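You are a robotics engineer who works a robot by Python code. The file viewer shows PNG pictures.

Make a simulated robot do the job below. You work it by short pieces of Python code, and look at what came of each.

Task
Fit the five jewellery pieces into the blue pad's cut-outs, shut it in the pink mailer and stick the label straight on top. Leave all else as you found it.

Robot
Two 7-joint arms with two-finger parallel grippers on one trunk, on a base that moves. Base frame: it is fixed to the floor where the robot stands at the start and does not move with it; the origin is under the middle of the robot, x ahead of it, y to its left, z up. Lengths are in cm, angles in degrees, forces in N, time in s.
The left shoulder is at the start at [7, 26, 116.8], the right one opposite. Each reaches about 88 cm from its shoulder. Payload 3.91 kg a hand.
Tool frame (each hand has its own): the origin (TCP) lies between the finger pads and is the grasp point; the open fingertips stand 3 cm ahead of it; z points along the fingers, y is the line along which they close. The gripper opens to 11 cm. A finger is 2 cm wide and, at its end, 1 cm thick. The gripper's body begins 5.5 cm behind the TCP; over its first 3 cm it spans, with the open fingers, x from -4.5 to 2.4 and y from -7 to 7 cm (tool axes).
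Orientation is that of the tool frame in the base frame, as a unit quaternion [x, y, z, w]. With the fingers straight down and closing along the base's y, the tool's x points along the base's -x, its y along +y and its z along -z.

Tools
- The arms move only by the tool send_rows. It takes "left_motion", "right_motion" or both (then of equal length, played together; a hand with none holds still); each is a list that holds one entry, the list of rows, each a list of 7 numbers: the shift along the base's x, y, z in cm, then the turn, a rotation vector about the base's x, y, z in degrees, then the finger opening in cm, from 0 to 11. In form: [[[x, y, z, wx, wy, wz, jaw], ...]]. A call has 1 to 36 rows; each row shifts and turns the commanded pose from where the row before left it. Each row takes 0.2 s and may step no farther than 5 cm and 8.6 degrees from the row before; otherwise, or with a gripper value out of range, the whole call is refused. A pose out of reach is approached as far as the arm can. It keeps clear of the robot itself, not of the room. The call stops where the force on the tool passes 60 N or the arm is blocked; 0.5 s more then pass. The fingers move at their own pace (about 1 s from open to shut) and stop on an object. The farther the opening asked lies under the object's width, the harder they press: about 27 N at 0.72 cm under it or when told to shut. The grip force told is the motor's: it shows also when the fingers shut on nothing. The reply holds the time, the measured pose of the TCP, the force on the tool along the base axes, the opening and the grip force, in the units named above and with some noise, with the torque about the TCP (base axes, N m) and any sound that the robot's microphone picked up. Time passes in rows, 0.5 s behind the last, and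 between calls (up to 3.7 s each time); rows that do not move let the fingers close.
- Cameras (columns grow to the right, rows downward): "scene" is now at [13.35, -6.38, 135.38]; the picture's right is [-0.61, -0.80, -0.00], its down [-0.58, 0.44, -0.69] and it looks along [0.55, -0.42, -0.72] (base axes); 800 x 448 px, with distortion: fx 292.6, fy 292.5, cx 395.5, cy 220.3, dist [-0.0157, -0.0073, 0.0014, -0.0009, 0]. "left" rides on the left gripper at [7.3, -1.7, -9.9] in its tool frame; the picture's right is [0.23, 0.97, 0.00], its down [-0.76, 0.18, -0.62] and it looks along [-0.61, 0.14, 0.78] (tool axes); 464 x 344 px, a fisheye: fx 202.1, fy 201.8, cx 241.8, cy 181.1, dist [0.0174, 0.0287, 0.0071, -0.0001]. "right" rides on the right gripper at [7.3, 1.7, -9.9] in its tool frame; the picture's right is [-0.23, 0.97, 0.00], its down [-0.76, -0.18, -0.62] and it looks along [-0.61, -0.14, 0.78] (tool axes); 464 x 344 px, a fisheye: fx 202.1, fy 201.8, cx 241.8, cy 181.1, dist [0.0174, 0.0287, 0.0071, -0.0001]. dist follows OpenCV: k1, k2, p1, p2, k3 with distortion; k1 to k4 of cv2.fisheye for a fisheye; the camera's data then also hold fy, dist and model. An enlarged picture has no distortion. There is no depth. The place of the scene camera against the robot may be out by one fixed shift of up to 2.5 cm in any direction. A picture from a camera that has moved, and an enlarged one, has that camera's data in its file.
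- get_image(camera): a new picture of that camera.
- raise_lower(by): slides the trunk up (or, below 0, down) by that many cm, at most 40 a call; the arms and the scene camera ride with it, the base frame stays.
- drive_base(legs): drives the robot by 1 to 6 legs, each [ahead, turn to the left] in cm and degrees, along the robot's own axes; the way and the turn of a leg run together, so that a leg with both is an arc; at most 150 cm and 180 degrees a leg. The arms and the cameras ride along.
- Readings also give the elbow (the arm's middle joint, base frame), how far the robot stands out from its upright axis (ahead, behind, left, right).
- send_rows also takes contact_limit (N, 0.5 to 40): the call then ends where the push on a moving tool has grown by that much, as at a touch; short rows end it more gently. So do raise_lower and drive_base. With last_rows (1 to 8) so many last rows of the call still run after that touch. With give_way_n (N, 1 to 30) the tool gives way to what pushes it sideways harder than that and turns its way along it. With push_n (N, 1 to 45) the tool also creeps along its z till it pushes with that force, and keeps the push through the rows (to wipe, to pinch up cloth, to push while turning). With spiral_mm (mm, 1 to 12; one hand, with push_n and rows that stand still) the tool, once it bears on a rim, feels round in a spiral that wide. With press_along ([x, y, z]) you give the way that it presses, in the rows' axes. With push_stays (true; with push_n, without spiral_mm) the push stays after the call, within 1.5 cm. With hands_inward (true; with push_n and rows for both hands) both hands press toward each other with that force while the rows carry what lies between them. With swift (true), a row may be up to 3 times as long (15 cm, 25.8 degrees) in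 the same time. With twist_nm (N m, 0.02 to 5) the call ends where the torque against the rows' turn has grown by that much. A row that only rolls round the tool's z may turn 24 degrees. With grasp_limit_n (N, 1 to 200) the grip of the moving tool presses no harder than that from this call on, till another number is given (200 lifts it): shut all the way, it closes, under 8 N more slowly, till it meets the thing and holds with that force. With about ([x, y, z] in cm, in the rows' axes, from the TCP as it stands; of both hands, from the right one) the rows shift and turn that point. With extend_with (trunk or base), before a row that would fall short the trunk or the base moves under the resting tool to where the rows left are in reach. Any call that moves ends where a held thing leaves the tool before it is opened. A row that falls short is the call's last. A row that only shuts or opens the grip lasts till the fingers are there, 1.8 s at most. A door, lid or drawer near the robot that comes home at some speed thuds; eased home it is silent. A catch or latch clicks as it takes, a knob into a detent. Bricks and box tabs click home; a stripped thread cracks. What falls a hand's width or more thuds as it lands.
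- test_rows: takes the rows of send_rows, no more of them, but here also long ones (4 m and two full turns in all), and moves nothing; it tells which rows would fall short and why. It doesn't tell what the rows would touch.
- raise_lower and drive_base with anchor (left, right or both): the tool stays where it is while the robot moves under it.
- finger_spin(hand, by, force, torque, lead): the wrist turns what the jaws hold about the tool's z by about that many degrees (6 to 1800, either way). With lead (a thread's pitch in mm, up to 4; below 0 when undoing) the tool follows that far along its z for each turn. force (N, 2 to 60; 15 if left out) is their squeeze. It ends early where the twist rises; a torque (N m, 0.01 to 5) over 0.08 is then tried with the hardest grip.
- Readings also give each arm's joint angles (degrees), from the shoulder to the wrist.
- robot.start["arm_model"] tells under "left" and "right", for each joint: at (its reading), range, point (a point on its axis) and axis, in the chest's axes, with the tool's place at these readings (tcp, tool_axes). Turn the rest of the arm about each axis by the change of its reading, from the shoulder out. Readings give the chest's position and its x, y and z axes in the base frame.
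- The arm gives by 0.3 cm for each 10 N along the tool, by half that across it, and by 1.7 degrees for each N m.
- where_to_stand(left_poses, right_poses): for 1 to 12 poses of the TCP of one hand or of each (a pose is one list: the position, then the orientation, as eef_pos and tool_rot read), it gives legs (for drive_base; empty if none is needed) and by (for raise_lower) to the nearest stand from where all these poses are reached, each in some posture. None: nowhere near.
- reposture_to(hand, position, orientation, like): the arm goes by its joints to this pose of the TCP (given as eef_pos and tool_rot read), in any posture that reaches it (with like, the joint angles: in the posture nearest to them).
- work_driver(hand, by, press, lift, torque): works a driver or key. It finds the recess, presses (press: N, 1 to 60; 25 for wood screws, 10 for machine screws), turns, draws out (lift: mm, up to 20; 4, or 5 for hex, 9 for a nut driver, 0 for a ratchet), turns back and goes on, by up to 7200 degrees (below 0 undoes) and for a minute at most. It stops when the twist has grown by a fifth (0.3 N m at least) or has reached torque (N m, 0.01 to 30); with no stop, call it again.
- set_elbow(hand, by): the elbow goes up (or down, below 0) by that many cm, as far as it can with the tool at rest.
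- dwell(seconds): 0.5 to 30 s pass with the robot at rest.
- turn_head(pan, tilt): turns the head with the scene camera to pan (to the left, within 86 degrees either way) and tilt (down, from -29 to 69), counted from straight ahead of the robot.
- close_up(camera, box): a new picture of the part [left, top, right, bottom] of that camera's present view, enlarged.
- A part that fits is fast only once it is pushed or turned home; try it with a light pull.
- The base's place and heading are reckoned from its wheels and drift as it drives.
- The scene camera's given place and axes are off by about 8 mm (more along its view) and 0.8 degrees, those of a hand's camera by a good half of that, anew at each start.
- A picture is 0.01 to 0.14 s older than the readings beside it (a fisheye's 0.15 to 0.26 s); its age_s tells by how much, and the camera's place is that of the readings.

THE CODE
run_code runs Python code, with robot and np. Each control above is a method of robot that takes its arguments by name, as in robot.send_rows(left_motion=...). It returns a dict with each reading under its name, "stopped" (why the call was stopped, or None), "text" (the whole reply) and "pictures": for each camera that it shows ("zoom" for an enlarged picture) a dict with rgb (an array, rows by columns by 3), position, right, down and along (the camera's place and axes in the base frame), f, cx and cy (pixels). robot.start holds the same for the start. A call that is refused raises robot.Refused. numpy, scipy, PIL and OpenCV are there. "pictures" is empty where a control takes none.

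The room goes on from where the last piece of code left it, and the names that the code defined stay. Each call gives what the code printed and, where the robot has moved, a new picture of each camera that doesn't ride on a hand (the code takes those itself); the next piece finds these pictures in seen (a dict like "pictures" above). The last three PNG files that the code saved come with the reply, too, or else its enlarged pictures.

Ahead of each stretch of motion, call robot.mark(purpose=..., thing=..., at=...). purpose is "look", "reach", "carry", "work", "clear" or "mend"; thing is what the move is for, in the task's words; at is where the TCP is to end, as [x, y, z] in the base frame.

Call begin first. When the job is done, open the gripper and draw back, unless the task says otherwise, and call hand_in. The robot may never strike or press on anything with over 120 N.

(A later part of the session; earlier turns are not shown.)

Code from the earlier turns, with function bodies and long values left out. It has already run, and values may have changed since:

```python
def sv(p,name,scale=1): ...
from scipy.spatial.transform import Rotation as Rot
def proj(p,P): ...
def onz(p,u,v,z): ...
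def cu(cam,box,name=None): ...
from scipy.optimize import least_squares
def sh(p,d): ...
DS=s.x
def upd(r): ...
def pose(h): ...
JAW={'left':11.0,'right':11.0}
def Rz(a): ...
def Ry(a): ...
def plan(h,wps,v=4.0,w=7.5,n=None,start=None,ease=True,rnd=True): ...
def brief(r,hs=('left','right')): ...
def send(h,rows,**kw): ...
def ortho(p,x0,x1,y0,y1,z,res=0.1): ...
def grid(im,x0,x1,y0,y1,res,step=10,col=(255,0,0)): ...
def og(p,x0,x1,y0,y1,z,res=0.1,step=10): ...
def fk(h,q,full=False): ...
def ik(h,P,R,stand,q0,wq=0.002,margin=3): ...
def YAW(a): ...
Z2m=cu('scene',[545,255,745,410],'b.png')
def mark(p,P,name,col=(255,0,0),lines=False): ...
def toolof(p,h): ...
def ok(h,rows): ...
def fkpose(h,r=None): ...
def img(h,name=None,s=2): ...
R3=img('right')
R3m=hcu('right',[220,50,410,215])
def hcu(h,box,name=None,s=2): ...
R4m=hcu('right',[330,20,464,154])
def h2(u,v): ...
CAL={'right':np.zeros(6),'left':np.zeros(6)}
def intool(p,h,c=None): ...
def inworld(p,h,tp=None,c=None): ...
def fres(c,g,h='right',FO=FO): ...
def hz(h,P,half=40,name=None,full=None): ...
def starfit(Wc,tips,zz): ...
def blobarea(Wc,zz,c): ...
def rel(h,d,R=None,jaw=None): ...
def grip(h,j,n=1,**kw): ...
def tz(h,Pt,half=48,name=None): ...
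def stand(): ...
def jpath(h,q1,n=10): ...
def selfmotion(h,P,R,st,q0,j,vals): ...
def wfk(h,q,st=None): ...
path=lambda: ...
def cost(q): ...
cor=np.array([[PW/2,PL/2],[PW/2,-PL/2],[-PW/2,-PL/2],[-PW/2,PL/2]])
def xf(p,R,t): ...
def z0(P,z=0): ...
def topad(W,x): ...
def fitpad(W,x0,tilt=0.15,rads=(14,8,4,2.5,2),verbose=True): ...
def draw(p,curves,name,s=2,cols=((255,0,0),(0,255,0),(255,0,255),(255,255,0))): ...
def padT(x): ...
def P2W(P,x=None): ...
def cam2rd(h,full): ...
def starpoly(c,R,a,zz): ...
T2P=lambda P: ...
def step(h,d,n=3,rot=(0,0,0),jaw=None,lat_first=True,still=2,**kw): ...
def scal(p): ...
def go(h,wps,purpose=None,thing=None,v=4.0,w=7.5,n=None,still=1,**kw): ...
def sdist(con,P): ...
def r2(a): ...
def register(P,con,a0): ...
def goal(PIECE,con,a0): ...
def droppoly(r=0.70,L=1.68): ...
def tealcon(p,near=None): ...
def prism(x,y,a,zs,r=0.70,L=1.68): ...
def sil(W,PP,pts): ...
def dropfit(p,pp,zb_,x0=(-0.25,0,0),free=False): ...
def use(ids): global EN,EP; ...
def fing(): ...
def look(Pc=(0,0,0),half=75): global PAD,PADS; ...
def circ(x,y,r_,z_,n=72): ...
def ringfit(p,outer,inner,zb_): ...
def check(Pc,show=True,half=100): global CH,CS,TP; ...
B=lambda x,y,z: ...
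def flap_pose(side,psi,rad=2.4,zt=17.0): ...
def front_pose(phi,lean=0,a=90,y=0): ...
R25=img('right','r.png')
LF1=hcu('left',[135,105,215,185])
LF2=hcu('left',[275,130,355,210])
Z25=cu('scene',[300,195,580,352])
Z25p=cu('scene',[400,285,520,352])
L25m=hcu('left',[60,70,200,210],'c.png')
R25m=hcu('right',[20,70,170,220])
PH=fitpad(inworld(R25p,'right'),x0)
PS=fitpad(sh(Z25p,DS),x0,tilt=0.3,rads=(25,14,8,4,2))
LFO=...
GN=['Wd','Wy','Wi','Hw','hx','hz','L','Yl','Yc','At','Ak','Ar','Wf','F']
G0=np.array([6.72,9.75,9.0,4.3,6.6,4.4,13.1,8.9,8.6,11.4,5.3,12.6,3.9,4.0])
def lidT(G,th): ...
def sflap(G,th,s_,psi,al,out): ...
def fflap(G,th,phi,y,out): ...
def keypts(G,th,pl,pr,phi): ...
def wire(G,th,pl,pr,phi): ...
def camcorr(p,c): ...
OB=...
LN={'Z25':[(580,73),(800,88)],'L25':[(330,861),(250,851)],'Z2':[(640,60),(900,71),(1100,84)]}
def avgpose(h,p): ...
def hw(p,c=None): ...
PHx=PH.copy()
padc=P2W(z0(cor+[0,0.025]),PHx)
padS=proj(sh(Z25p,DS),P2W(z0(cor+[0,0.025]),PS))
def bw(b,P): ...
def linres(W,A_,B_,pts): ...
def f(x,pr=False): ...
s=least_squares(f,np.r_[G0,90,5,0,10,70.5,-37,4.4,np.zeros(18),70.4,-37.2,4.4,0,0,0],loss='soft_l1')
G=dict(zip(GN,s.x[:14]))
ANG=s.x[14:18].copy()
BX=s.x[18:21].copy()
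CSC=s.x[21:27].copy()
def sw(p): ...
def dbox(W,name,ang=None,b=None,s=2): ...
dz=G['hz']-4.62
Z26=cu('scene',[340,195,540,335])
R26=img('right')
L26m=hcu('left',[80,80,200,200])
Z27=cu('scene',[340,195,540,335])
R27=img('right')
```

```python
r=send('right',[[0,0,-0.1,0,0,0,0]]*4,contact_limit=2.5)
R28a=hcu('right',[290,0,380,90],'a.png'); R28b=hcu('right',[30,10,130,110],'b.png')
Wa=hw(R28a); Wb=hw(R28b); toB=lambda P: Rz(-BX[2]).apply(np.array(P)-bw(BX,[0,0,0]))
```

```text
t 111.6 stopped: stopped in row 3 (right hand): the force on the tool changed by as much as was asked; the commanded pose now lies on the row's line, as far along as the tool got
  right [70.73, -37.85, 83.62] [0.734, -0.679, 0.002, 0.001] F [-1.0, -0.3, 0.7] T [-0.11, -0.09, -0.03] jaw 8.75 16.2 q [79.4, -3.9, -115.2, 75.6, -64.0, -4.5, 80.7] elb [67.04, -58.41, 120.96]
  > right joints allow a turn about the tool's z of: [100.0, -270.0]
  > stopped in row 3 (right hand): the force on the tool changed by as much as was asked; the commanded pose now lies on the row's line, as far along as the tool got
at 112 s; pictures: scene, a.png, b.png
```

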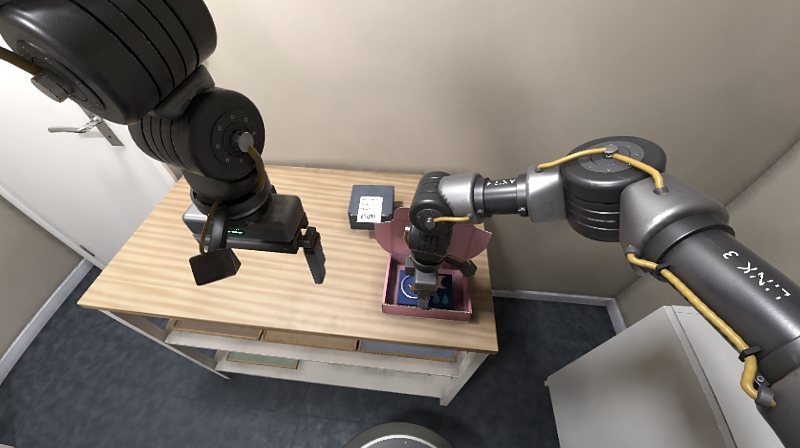

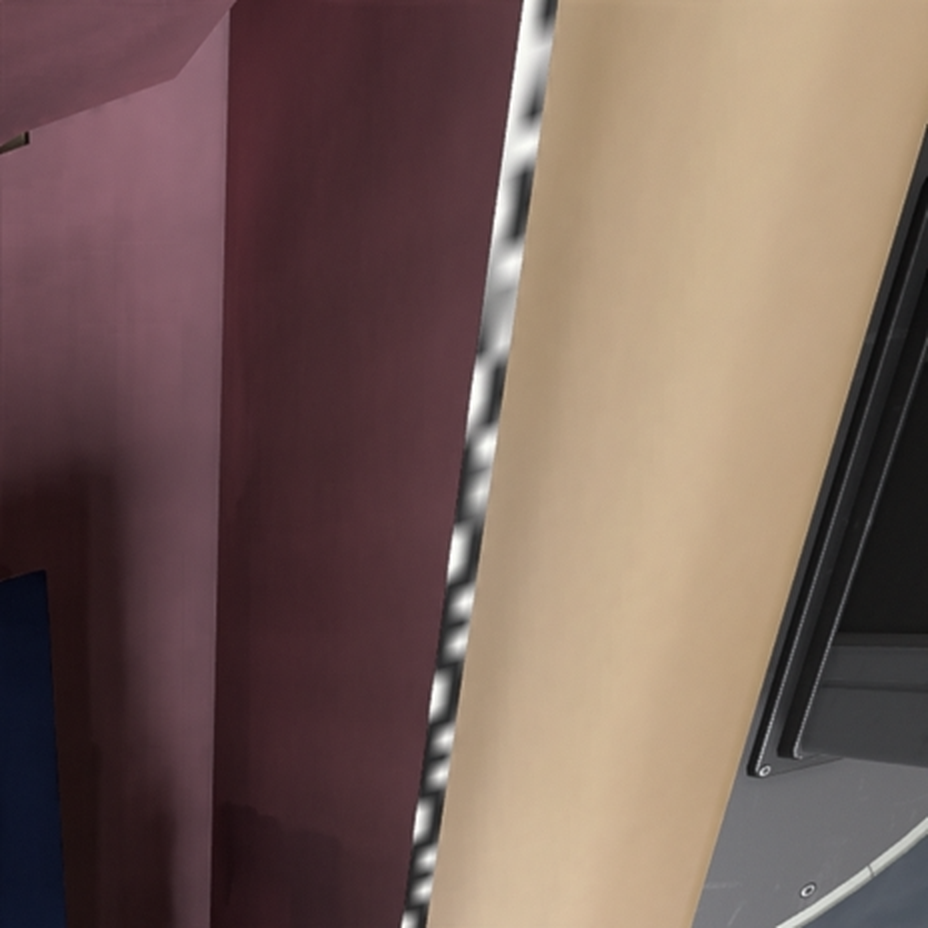

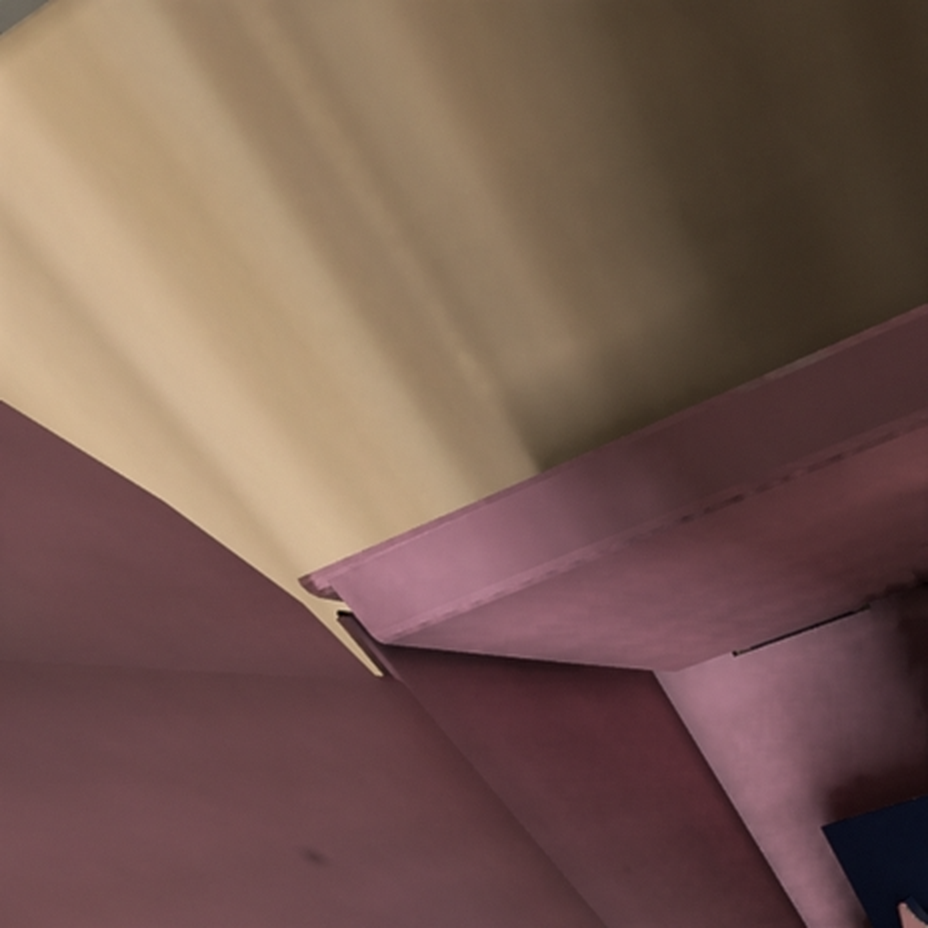

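```python
for nm,W_,uvs,zz in (('front top in',Wa,[(523,0),(402,920)],84.6),('front top out',Wa,[(558,0),(426,920)],84.6),('front floor',Wa,[(229,50),(212,900)],80.2),('back floor',Wb,[(654,670),(805,925)],80.2),('hinge',Wb,[(400,682),(605,925),(383,677)],84.65),('wall in',Wb,[(390,642),(920,423)],84.6),('wall out',Wb,[(300,579),(920,307)],84.6)):
    print(nm,[toB(onz(W_,*h2(*a),zz))[:2] for a in uvs])
def side_pose(s_,psi,th=90,al=9.55,out=2.75):
    tip=sflap(G,th,s_,psi,al+3,out); R=Rz(BX[2])*Ry(-(90-th))*YAW(-s_*90+s_*psi); return bw(BX,tip),R
def plan2(wl,wr,v=4.0,w=7.5,still=0):
    n=max(len(plan('left',wl,v,w)),len(plan('right',wr,v,w))); a,b=plan('left',wl,v,w,n),plan('right',wr,v,w,n)
    return a+[[0.]*6+[a[-1][6]]]*still,b+[[0.]*6+[b[-1][6]]]*still
def longrows(h,wps):
    p,R=pose(h); rows=[]
    for a,b,j in wps: rows.append(list(map(float,[*(np.array(a)-p),*np.degrees((b*R.inv()).as_rotvec()),j]))); p,R=np.array(a),b
    return rows
def test2(a,b):
    t=robot.test_rows(left_motion=[a],right_motion=[b]); print(t['text']); return 'short' not in t['text']
YB=lambda a: YAW(BX[2]+a)
WR=[(bw(BX,[-1.5,-0.5,12]),YB(-80),6),(bw(BX,[-1.5,-3,17]),YB(-55),3),(bw(BX,[0,-10,21.5]),YB(45),1.8),(bw(BX,[3,-12,21.3]),YB(72),1.8),(*side_pose(-1,0,al=13),1.8)]
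WL=[(bw(BX,[-14,21,32]),YB(-172),10),(bw(BX,[-11,20,30]),YB(-158),8),(bw(BX,[-1,17,24]),YB(-115),2),(bw(BX,[3,14,22]),YB(-100),1.8),(*side_pose(1,0,al=13),1.8)]
fold=lambda s_:[(*side_pose(s_,p_),0.5) for p_ in (0,30,60,90,105,115,125)]
up=(pose('right')[0]+[0,0,5.5],pose('right')[1],9.3)
test2(longrows('left',[(*pose('left'),11)]+WL+fold(1)),longrows('right',[up]+WR+fold(-1)))
```

```text
front top in [array([-6.46, -7.93]), array([-6.49, -3.43])]
front top out [array([-6.64, -7.89]), array([-6.67, -3.38])]
front floor [array([-6.38, -9.01]), array([-6.43, -2.69])]
back floor [array([ 6.48, -9.02]), array([ 6.53, -4.39])]
hinge [array([ 6.68, -8.71]), array([ 6.63, -5.75]), array([ 6.83, -8.8 ])]
wall in [array([ 6.46, -9.03]), array([-0.5 , -9.09])]
wall out [array([ 6.89, -9.67]), array([-0.81, -9.7 ])]
every row is in reach
at 112 s; pictures: scene
```

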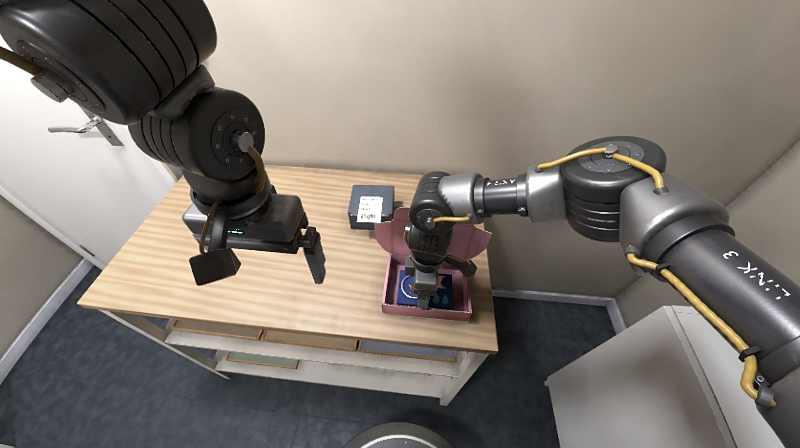

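```python
G['hx']=6.63
def send2(a,b,**kw):
    r=upd(robot.send_rows(left_motion=[a],right_motion=[b],**kw)); JAW['left']=a[-1][6]; JAW['right']=b[-1][6]; brief(r); return r
def at(P): return [round(float(v),1) for v in P]
robot.mark(purpose='clear',thing='blue pad',at=[70.8,-37.9,89])
send('right',[[0.05,0,0,0,0,0,9.3],[0,0,0,0,0,0,9.3],[0,0,0.6,0,0,0,9.3],[0,0,1.8,0,0,0,9.3],[0,0,2.8,0,0,0,9.3]])
WR[-1]=(*side_pose(-1,0,al=12.9),1.8); WL[-1]=(*side_pose(1,0,al=12.9),1.8)
a,b=plan2(WL,WR,4.0,8.2,still=1); print(len(a))
if test2(a,b):
    robot.mark(purpose='reach',thing="side flaps of the pink mailer's lid",at=at(WR[-1][0])); send2(a,b)
Z28=cu('scene',[340,170,540,335]); dbox(sw(Z28),'a.png')
R28=hcu('right',[160,70,320,230]); dbox(hw(R28),'b.png'); L28=hcu('left',[160,70,320,230]); dbox(hw(L28),'c.png')
```

```text
t 113.5 stopped: None
  right [70.92, -37.85, 88.75] [0.734, -0.679, 0.002, 0.001] F [-0.7, 0.0, -0.4] T [-0.01, 0.01, -0.02] jaw 9.25 0.1 q [84.3, -2.3, -111.1, 81.7, -68.7, -2.8, 84.4] elb [68.34, -59.39, 123.95]
  > right joints allow a turn about the tool's z of: [90.0, -270.0]
24
every row is in reach
t 119.6 stopped: None
  left [76.71, -26.79, 100.63] [0.73, -0.683, 0.002, -0.002] F [-0.5, 0.7, 0.4] T [0.02, 0.0, 0.0] jaw 1.88 0.1 q [106.2, 7.8, -123.9, 89.3, -58.5, 16.2, -99.0] elb [63.82, -9.61, 137.7]
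  right [78.3, -49.84, 100.38] [0.681, 0.732, -0.001, 0.002] F [-0.3, 0.2, -0.5] T [-0.01, 0.02, 0.01] jaw 1.86 0.0 q [107.7, 10.1, -127.1, 91.8, -55.9, 16.3, -99.0] elb [67.76, -68.17, 138.62]
  > left joints allow a turn about the tool's z of: [80.0, -280.0]
  > right joints allow a turn about the tool's z of: [280.0, -80.0]
at 120 s; pictures: scene, a.png, b.png, c.png
```

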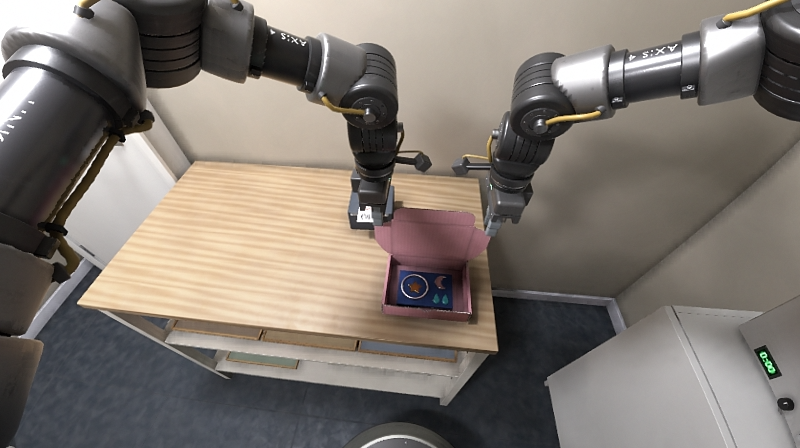

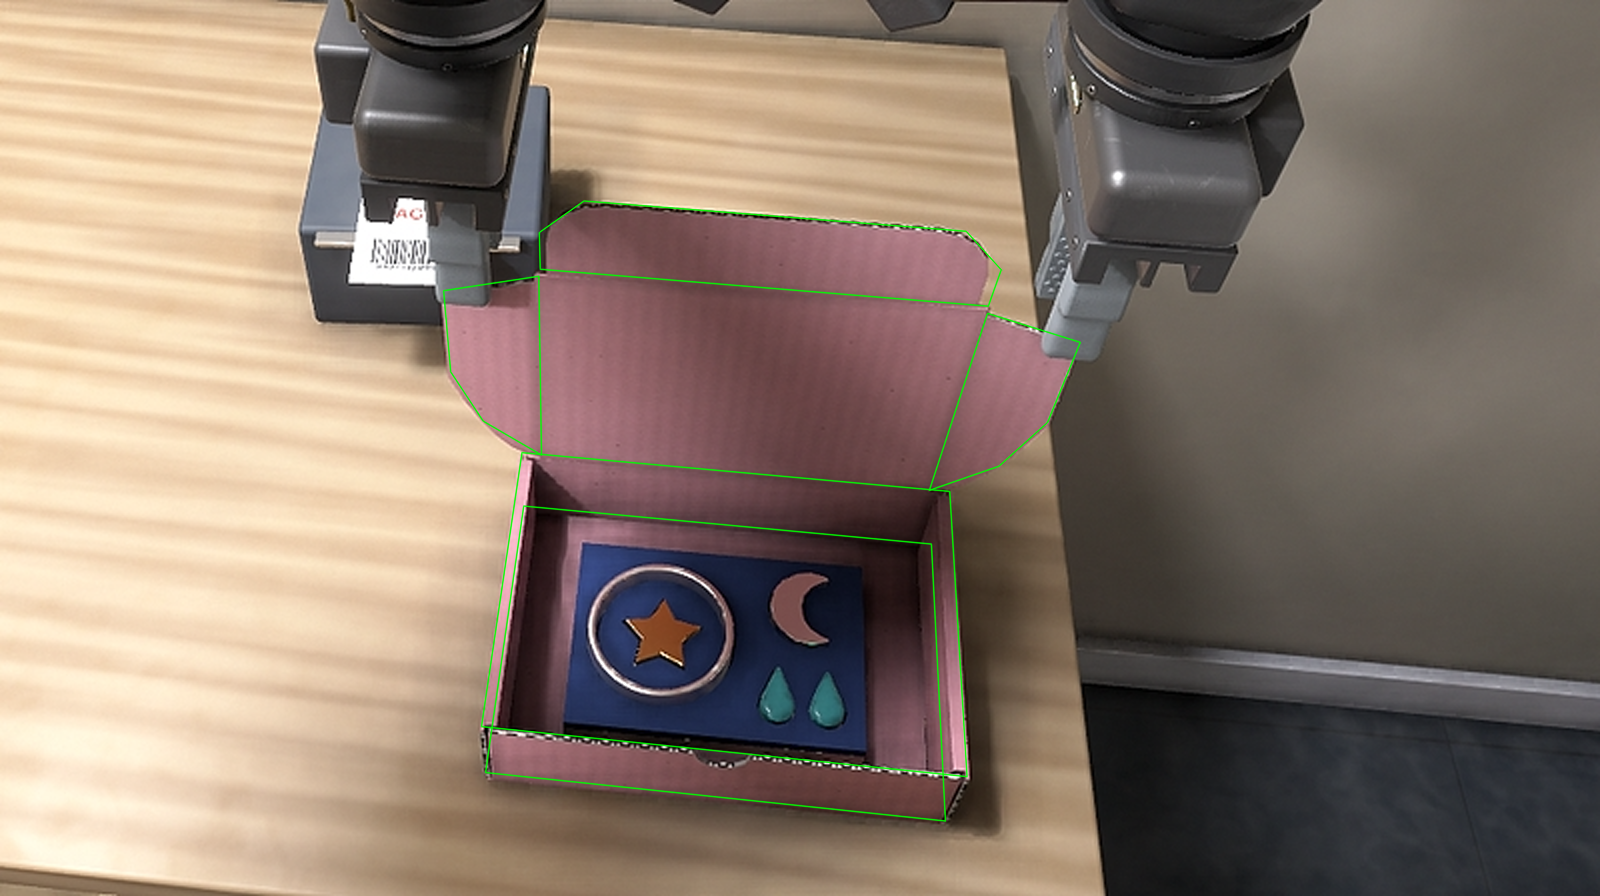

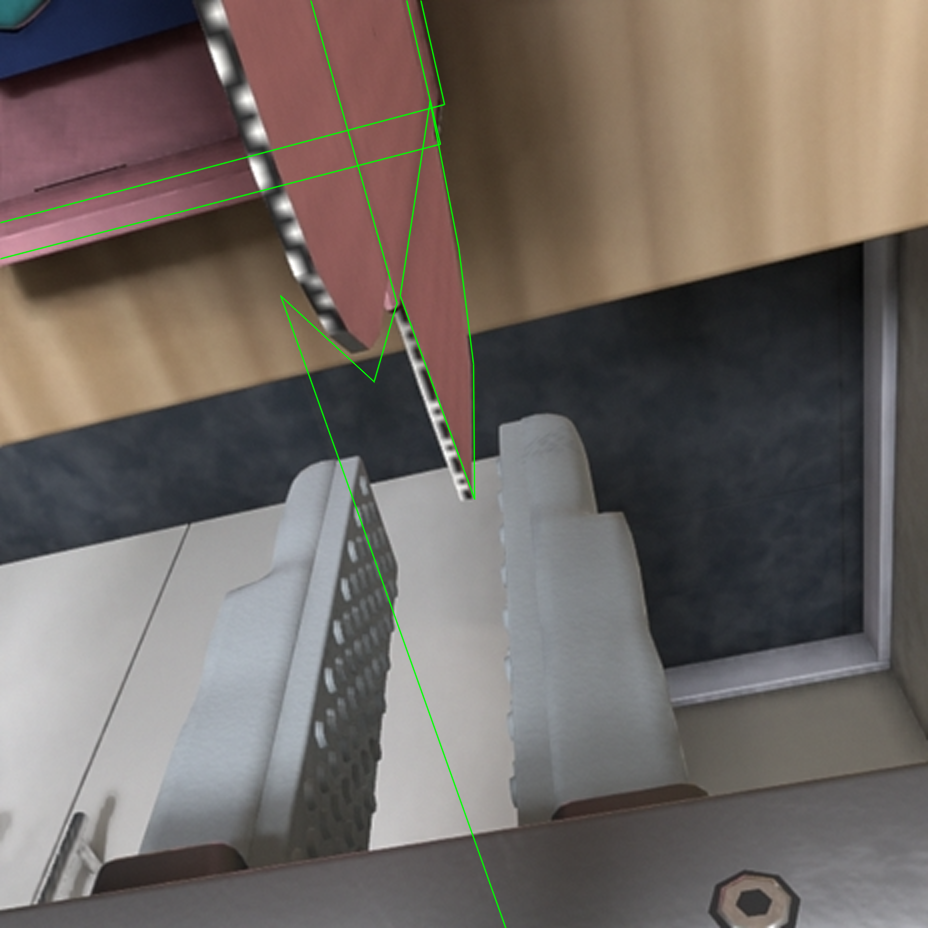

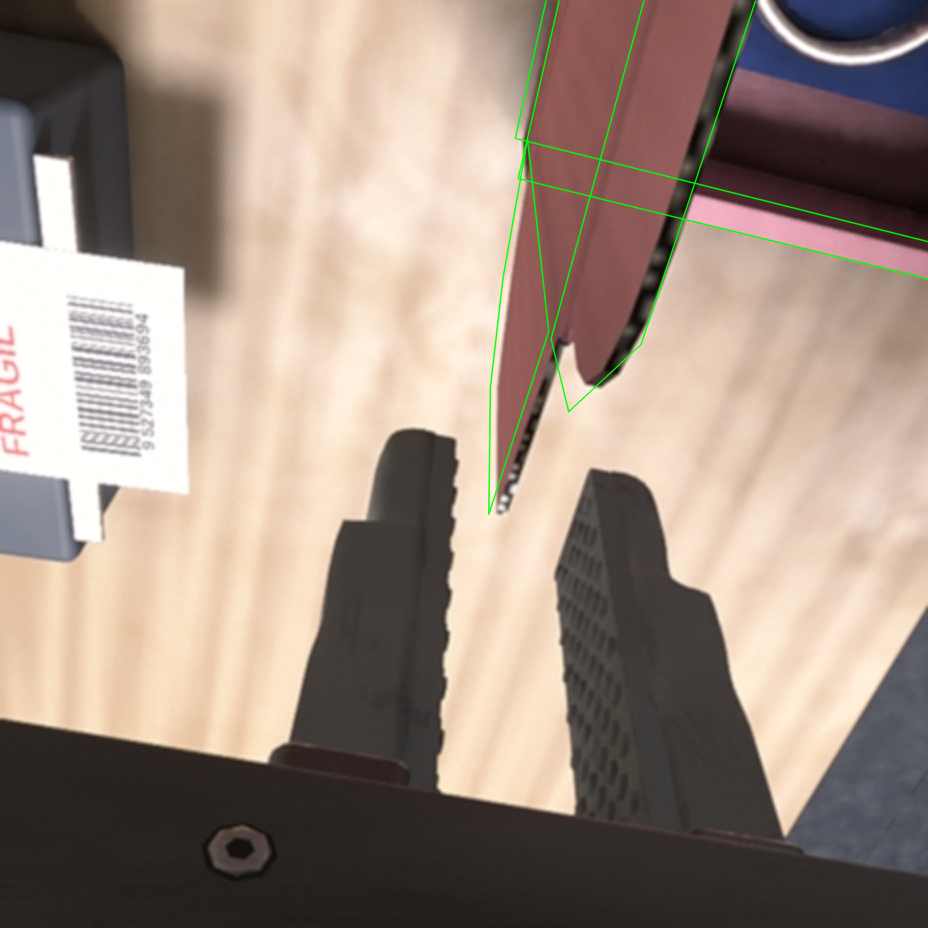

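```python
CR={}
for h,p,root,tip in (('right',R28,(398,310),(467,496)),('left',L28,(558,345),(503,512))):
    W_=hw(p); a_,b_=toB(onz(W_,*h2(*root),97.2)),toB(onz(W_,*h2(*tip),95.83)); t_=toB(avgpose(h,p)[0]); print(h,a_,b_,t_,toB(pose(h)[0]))
G['hx']=6.52
def avgstart(h): return avgpose(h,img(h))
def rows_through(h,poses,start=None):
    p,R=start or pose(h); rows=[]
    for a,b,j in poses: rows.append(list(map(float,[*(np.array(a)-p),*np.degrees((b*R.inv()).as_rotvec()),j]))); p,R=np.array(a),b
    return rows
dn=lambda s_:[(*side_pose(s_,0,al=a_),j) for a_,j in ((12.2,1.8),(11.0,1.8),(10.0,1.0),(9.55,0.45),(9.55,0.45))]
robot.mark(purpose='reach',thing="side flaps of the pink mailer's lid",at=at(side_pose(-1,0)[0]))
send2(rows_through('left',dn(1),avgstart('left')),rows_through('right',dn(-1),avgstart('right')))
def foldrows(s_,ps,j=0.45): return rows_through(None,[(*side_pose(s_,p_),j) for p_ in ps[1:]],side_pose(s_,ps[0]))
ps=np.r_[0,4,np.arange(12,61,8)]
robot.mark(purpose='work',thing="side flaps of the pink mailer's lid",at=at(side_pose(-1,122)[0]))
send2(foldrows(1,ps),foldrows(-1,ps))
Z29=cu('scene',[340,170,540,335]); dbox(sw(Z29),'a.png',[90,60,60,8])
R29=hcu('right',[140,70,340,270]); dbox(hw(R29),'b.png',[90,60,60,8]); L29=hcu('left',[140,70,340,270]); dbox(hw(L29),'c.png',[90,60,60,8])
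```

```text
right [ 6.57 -8.95 17.2 ] [  6.61 -12.58  15.83] [  6.52 -11.7   20.45] [  6.47 -11.73  20.38]
left [ 6.46  8.94 17.2 ] [ 6.39 12.57 15.83] [ 6.57 11.45 20.67] [ 6.57 11.37 20.63]
t 120.7 stopped: None
  left [76.86, -26.74, 97.06] [0.733, -0.68, -0.002, 0.002] F [0.7, 1.2, -0.6] T [-0.01, 0.02, 0.02] jaw 0.37 0.2 q [102.7, 6.6, -126.4, 86.9, -55.9, 14.7, -99.4] elb [64.47, -9.8, 135.5]
  right [78.35, -49.5, 97.28] [0.681, 0.732, -0.002, 0.001] F [-1.0, -0.2, 0.5] T [-0.02, 0.0, 0.0] jaw 0.65 0.0 q [104.1, 9.1, -128.1, 89.6, -54.5, 14.1, -99.7] elb [68.11, -67.46, 136.17]
  > left joints allow a turn about the tool's z of: [80.0, -280.0]
  > right joints allow a turn about the tool's z of: [280.0, -80.0]
t 123.1 stopped: None
  left [74.55, -28.29, 97.08] [0.975, -0.223, 0.0, -0.001] F [-0.7, -0.1, 1.7] T [-0.02, -0.01, -0.02] jaw 0.43 2.1 q [97.5, 9.0, -114.6, 90.4, -66.7, 7.3, -38.7] elb [64.45, -8.69, 132.63]
  right [75.75, -48.3, 97.34] [0.956, 0.293, 0.0, 0.001] F [1.6, -0.6, -0.5] T [0.01, -0.02, 0.01] jaw 0.56 0.6 q [98.9, 11.8, -116.5, 93.0, -65.0, 7.4, -39.1] elb [68.43, -68.59, 133.53]
  > left joints allow a turn about the tool's z of: [140.0, -210.0]
  > right joints allow a turn about the tool's z of: [210.0, -140.0]
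at 123 s; pictures: scene, a.png, b.png, c.png
```

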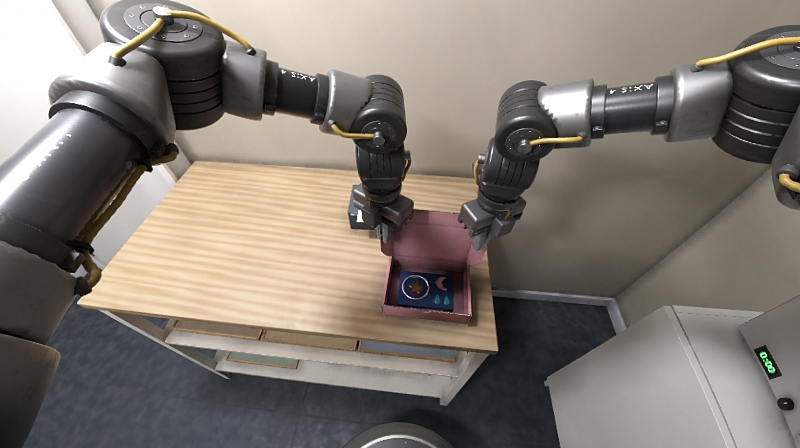

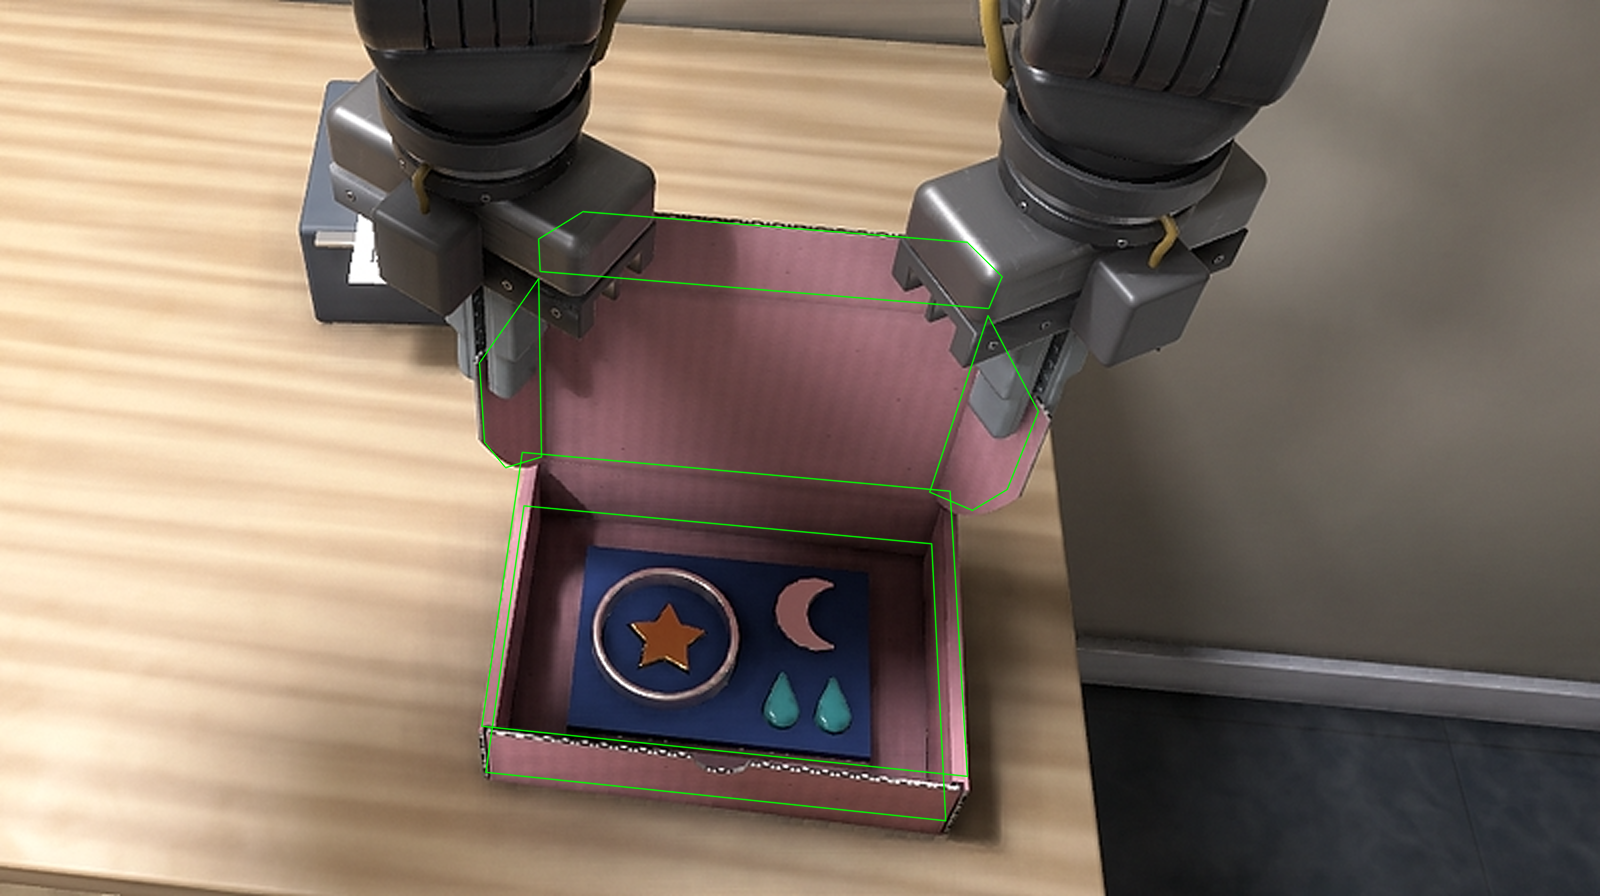

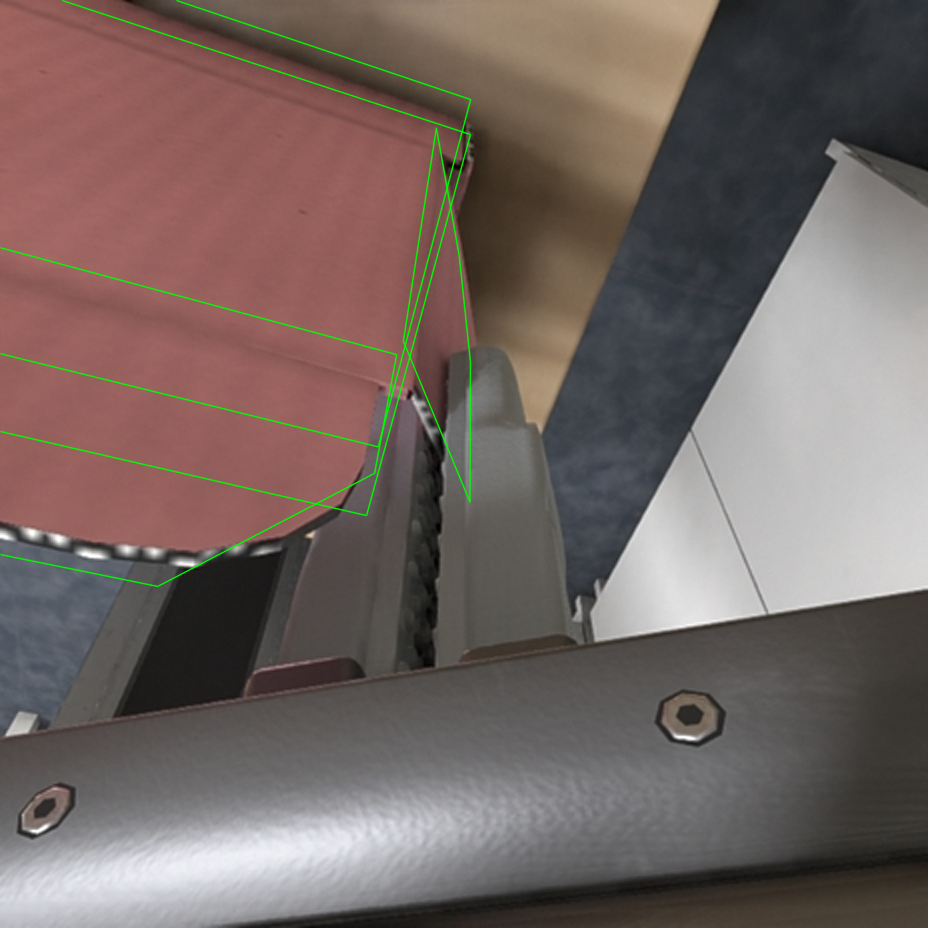

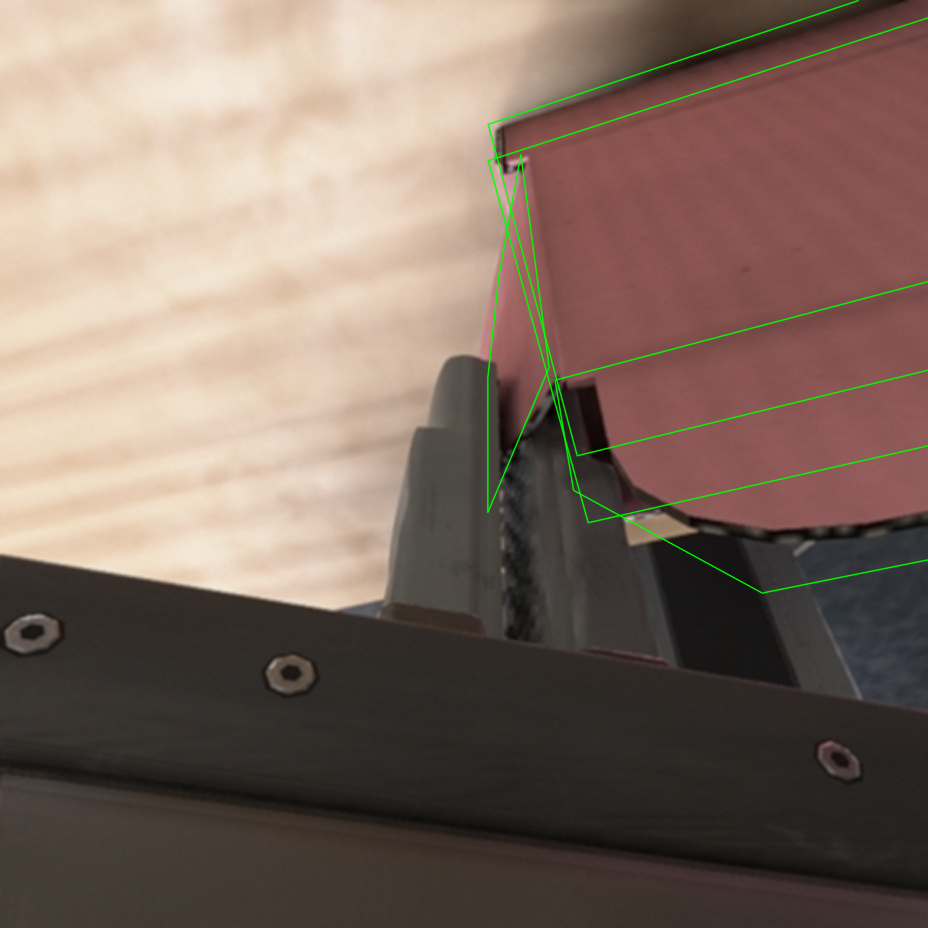

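```python
ps=np.r_[60,64,np.arange(72,121,8),124]
a,b=foldrows(1,ps),foldrows(-1,ps)
if test2(a,b): send2(a,b)
Z30=cu('scene',[340,170,540,335]); dbox(sw(Z30),'a.png',[90,124,124,8])
R30=hcu('right',[140,70,340,270]); dbox(hw(R30),'b.png',[90,124,124,8]); L30=hcu('left',[140,70,340,270]); dbox(hw(L30),'c.png',[90,124,124,8])
```

```text
every row is in reach
t 125.3 stopped: None
  left [74.89, -31.05, 97.13] [0.945, 0.328, -0.001, -0.003] F [0.2, 1.4, -0.6] T [0.03, 0.0, -0.05] jaw 0.39 0.8 q [95.6, 5.5, -111.3, 86.3, -69.9, 7.0, 25.0] elb [64.94, -11.05, 131.77]
  right [75.88, -45.44, 97.36] [0.966, -0.258, -0.002, 0.003] F [0.2, -1.3, -1.3] T [-0.06, -0.01, 0.03] jaw 0.56 0.8 q [96.1, 8.5, -111.6, 88.8, -69.6, 6.7, 24.3] elb [69.17, -66.26, 131.63]
  > left joints allow a turn about the tool's z of: [210.0, -150.0]
  > right joints allow a turn about the tool's z of: [150.0, -210.0]
at 125 s; pictures: scene, a.png, b.png, c.png
```

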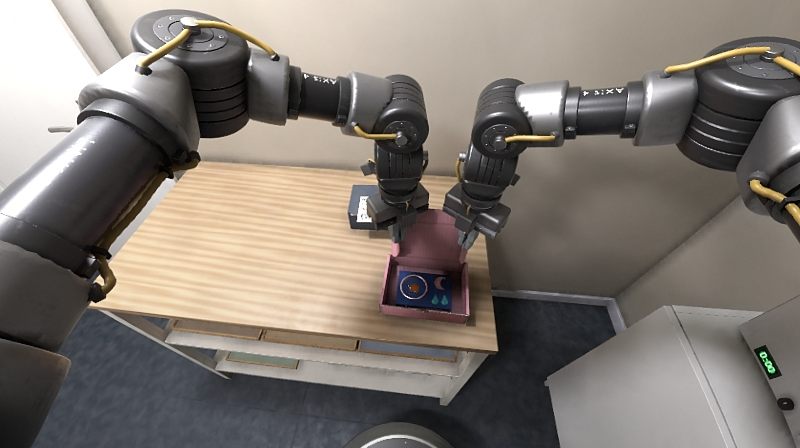

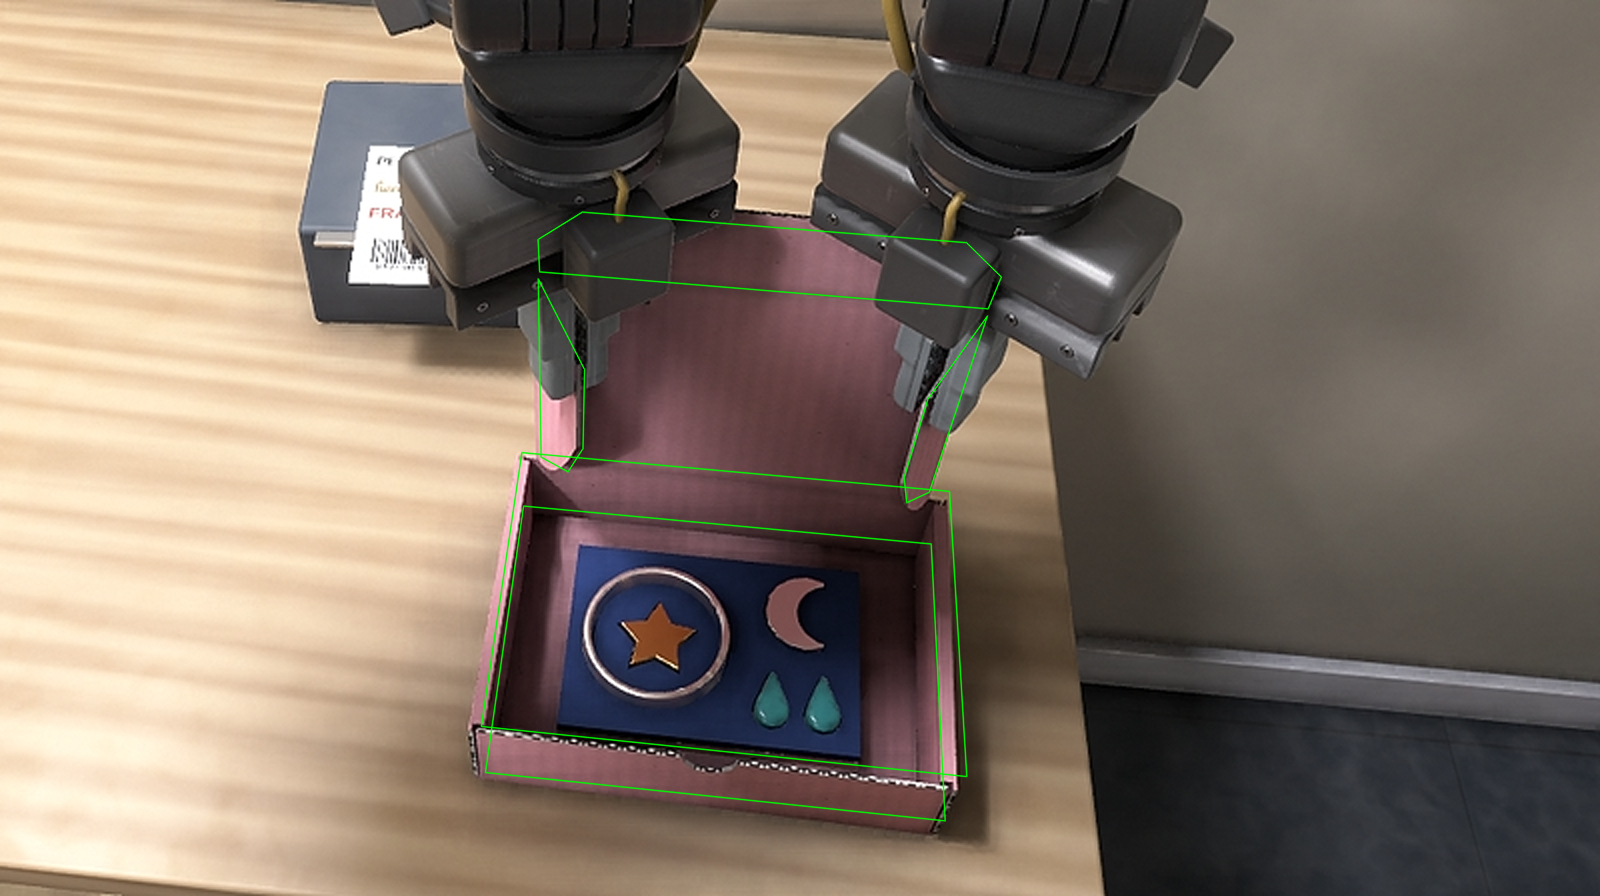

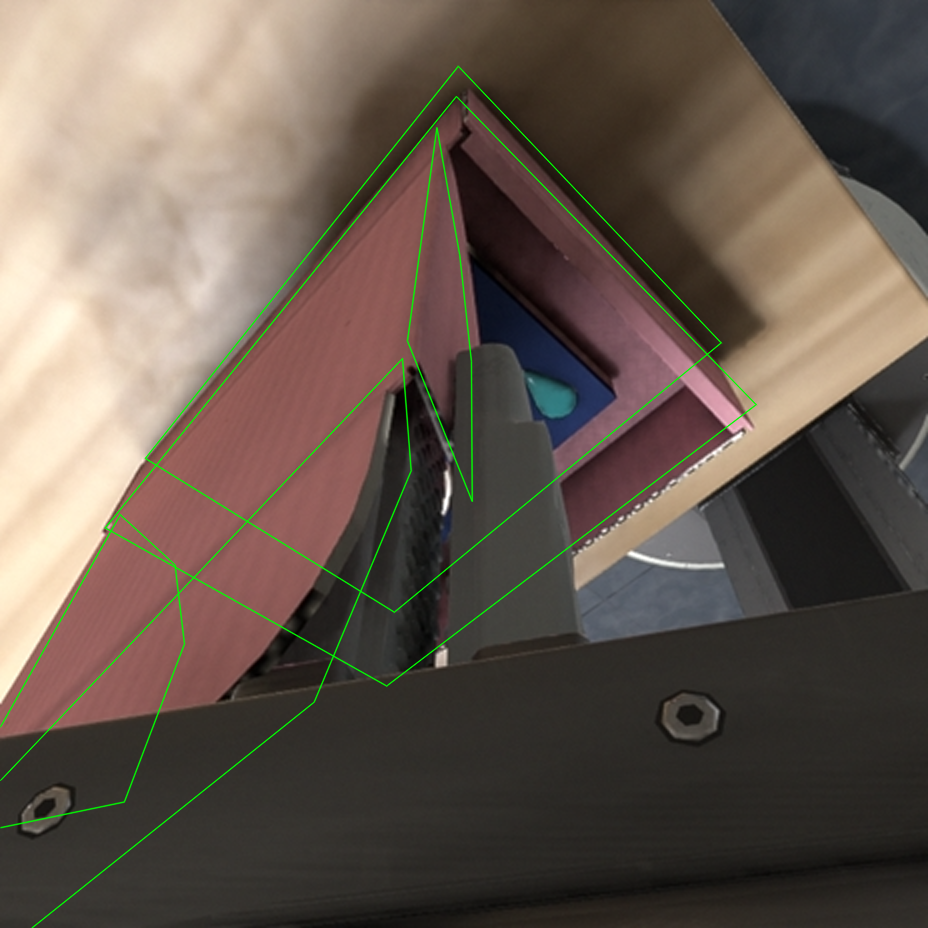

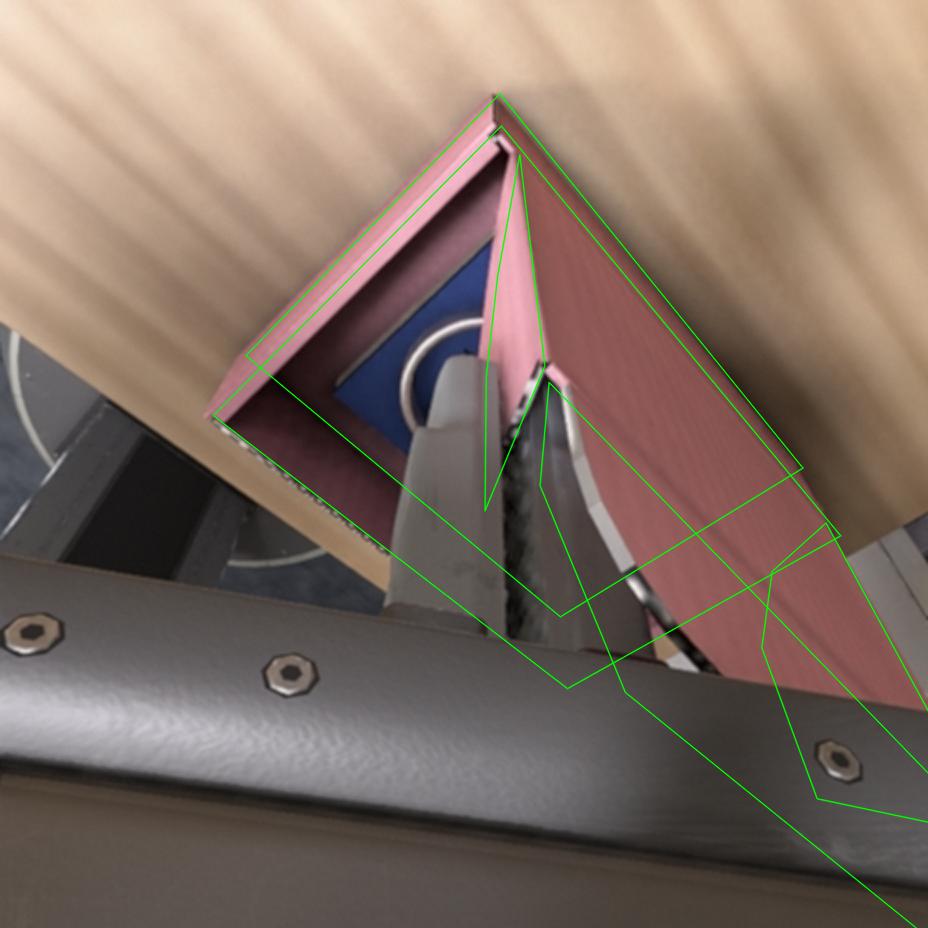

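```python
def relrows(s_): return rows_through(None,[(*side_pose(s_,p_),j) for p_,j in ((117,0.45),(109,1.3),(101,2.0),(96,2.4),(96,2.4))],side_pose(s_,124))
robot.mark(purpose='clear',thing="side flaps of the pink mailer's lid",at=at(side_pose(-1,96)[0]))
send2(relrows(1),relrows(-1))
Z31=cu('scene',[340,170,540,335]); sv(Z31,'a.png',2)
R31=hcu('right',[140,70,340,270],'b.png'); L31=hcu('left',[140,70,340,270],'c.png')
```

```text
t 126.5 stopped: None
  left [74.19, -29.69, 97.06] [0.996, 0.09, 0.0, 0.0] F [-0.2, 0.6, 0.5] T [0.01, 0.0, 0.01] jaw 2.37 0.1 q [97.5, 7.0, -114.6, 89.9, -66.3, 7.5, -1.1] elb [65.1, -10.31, 133.02]
  right [75.49, -46.63, 97.26] [1.0, -0.015, -0.003, 0.0] F [0.1, -1.4, 0.1] T [0.0, 0.01, 0.01] jaw 2.38 0.1 q [97.9, 9.8, -115.0, 91.7, -66.3, 7.4, -2.5] elb [68.96, -67.04, 133.22]
  > left joints allow a turn about the tool's z of: [180.0, -180.0]
  > right joints allow a turn about the tool's z of: [180.0, -180.0]
at 127 s; pictures: scene, a.png, b.png, c.png
```

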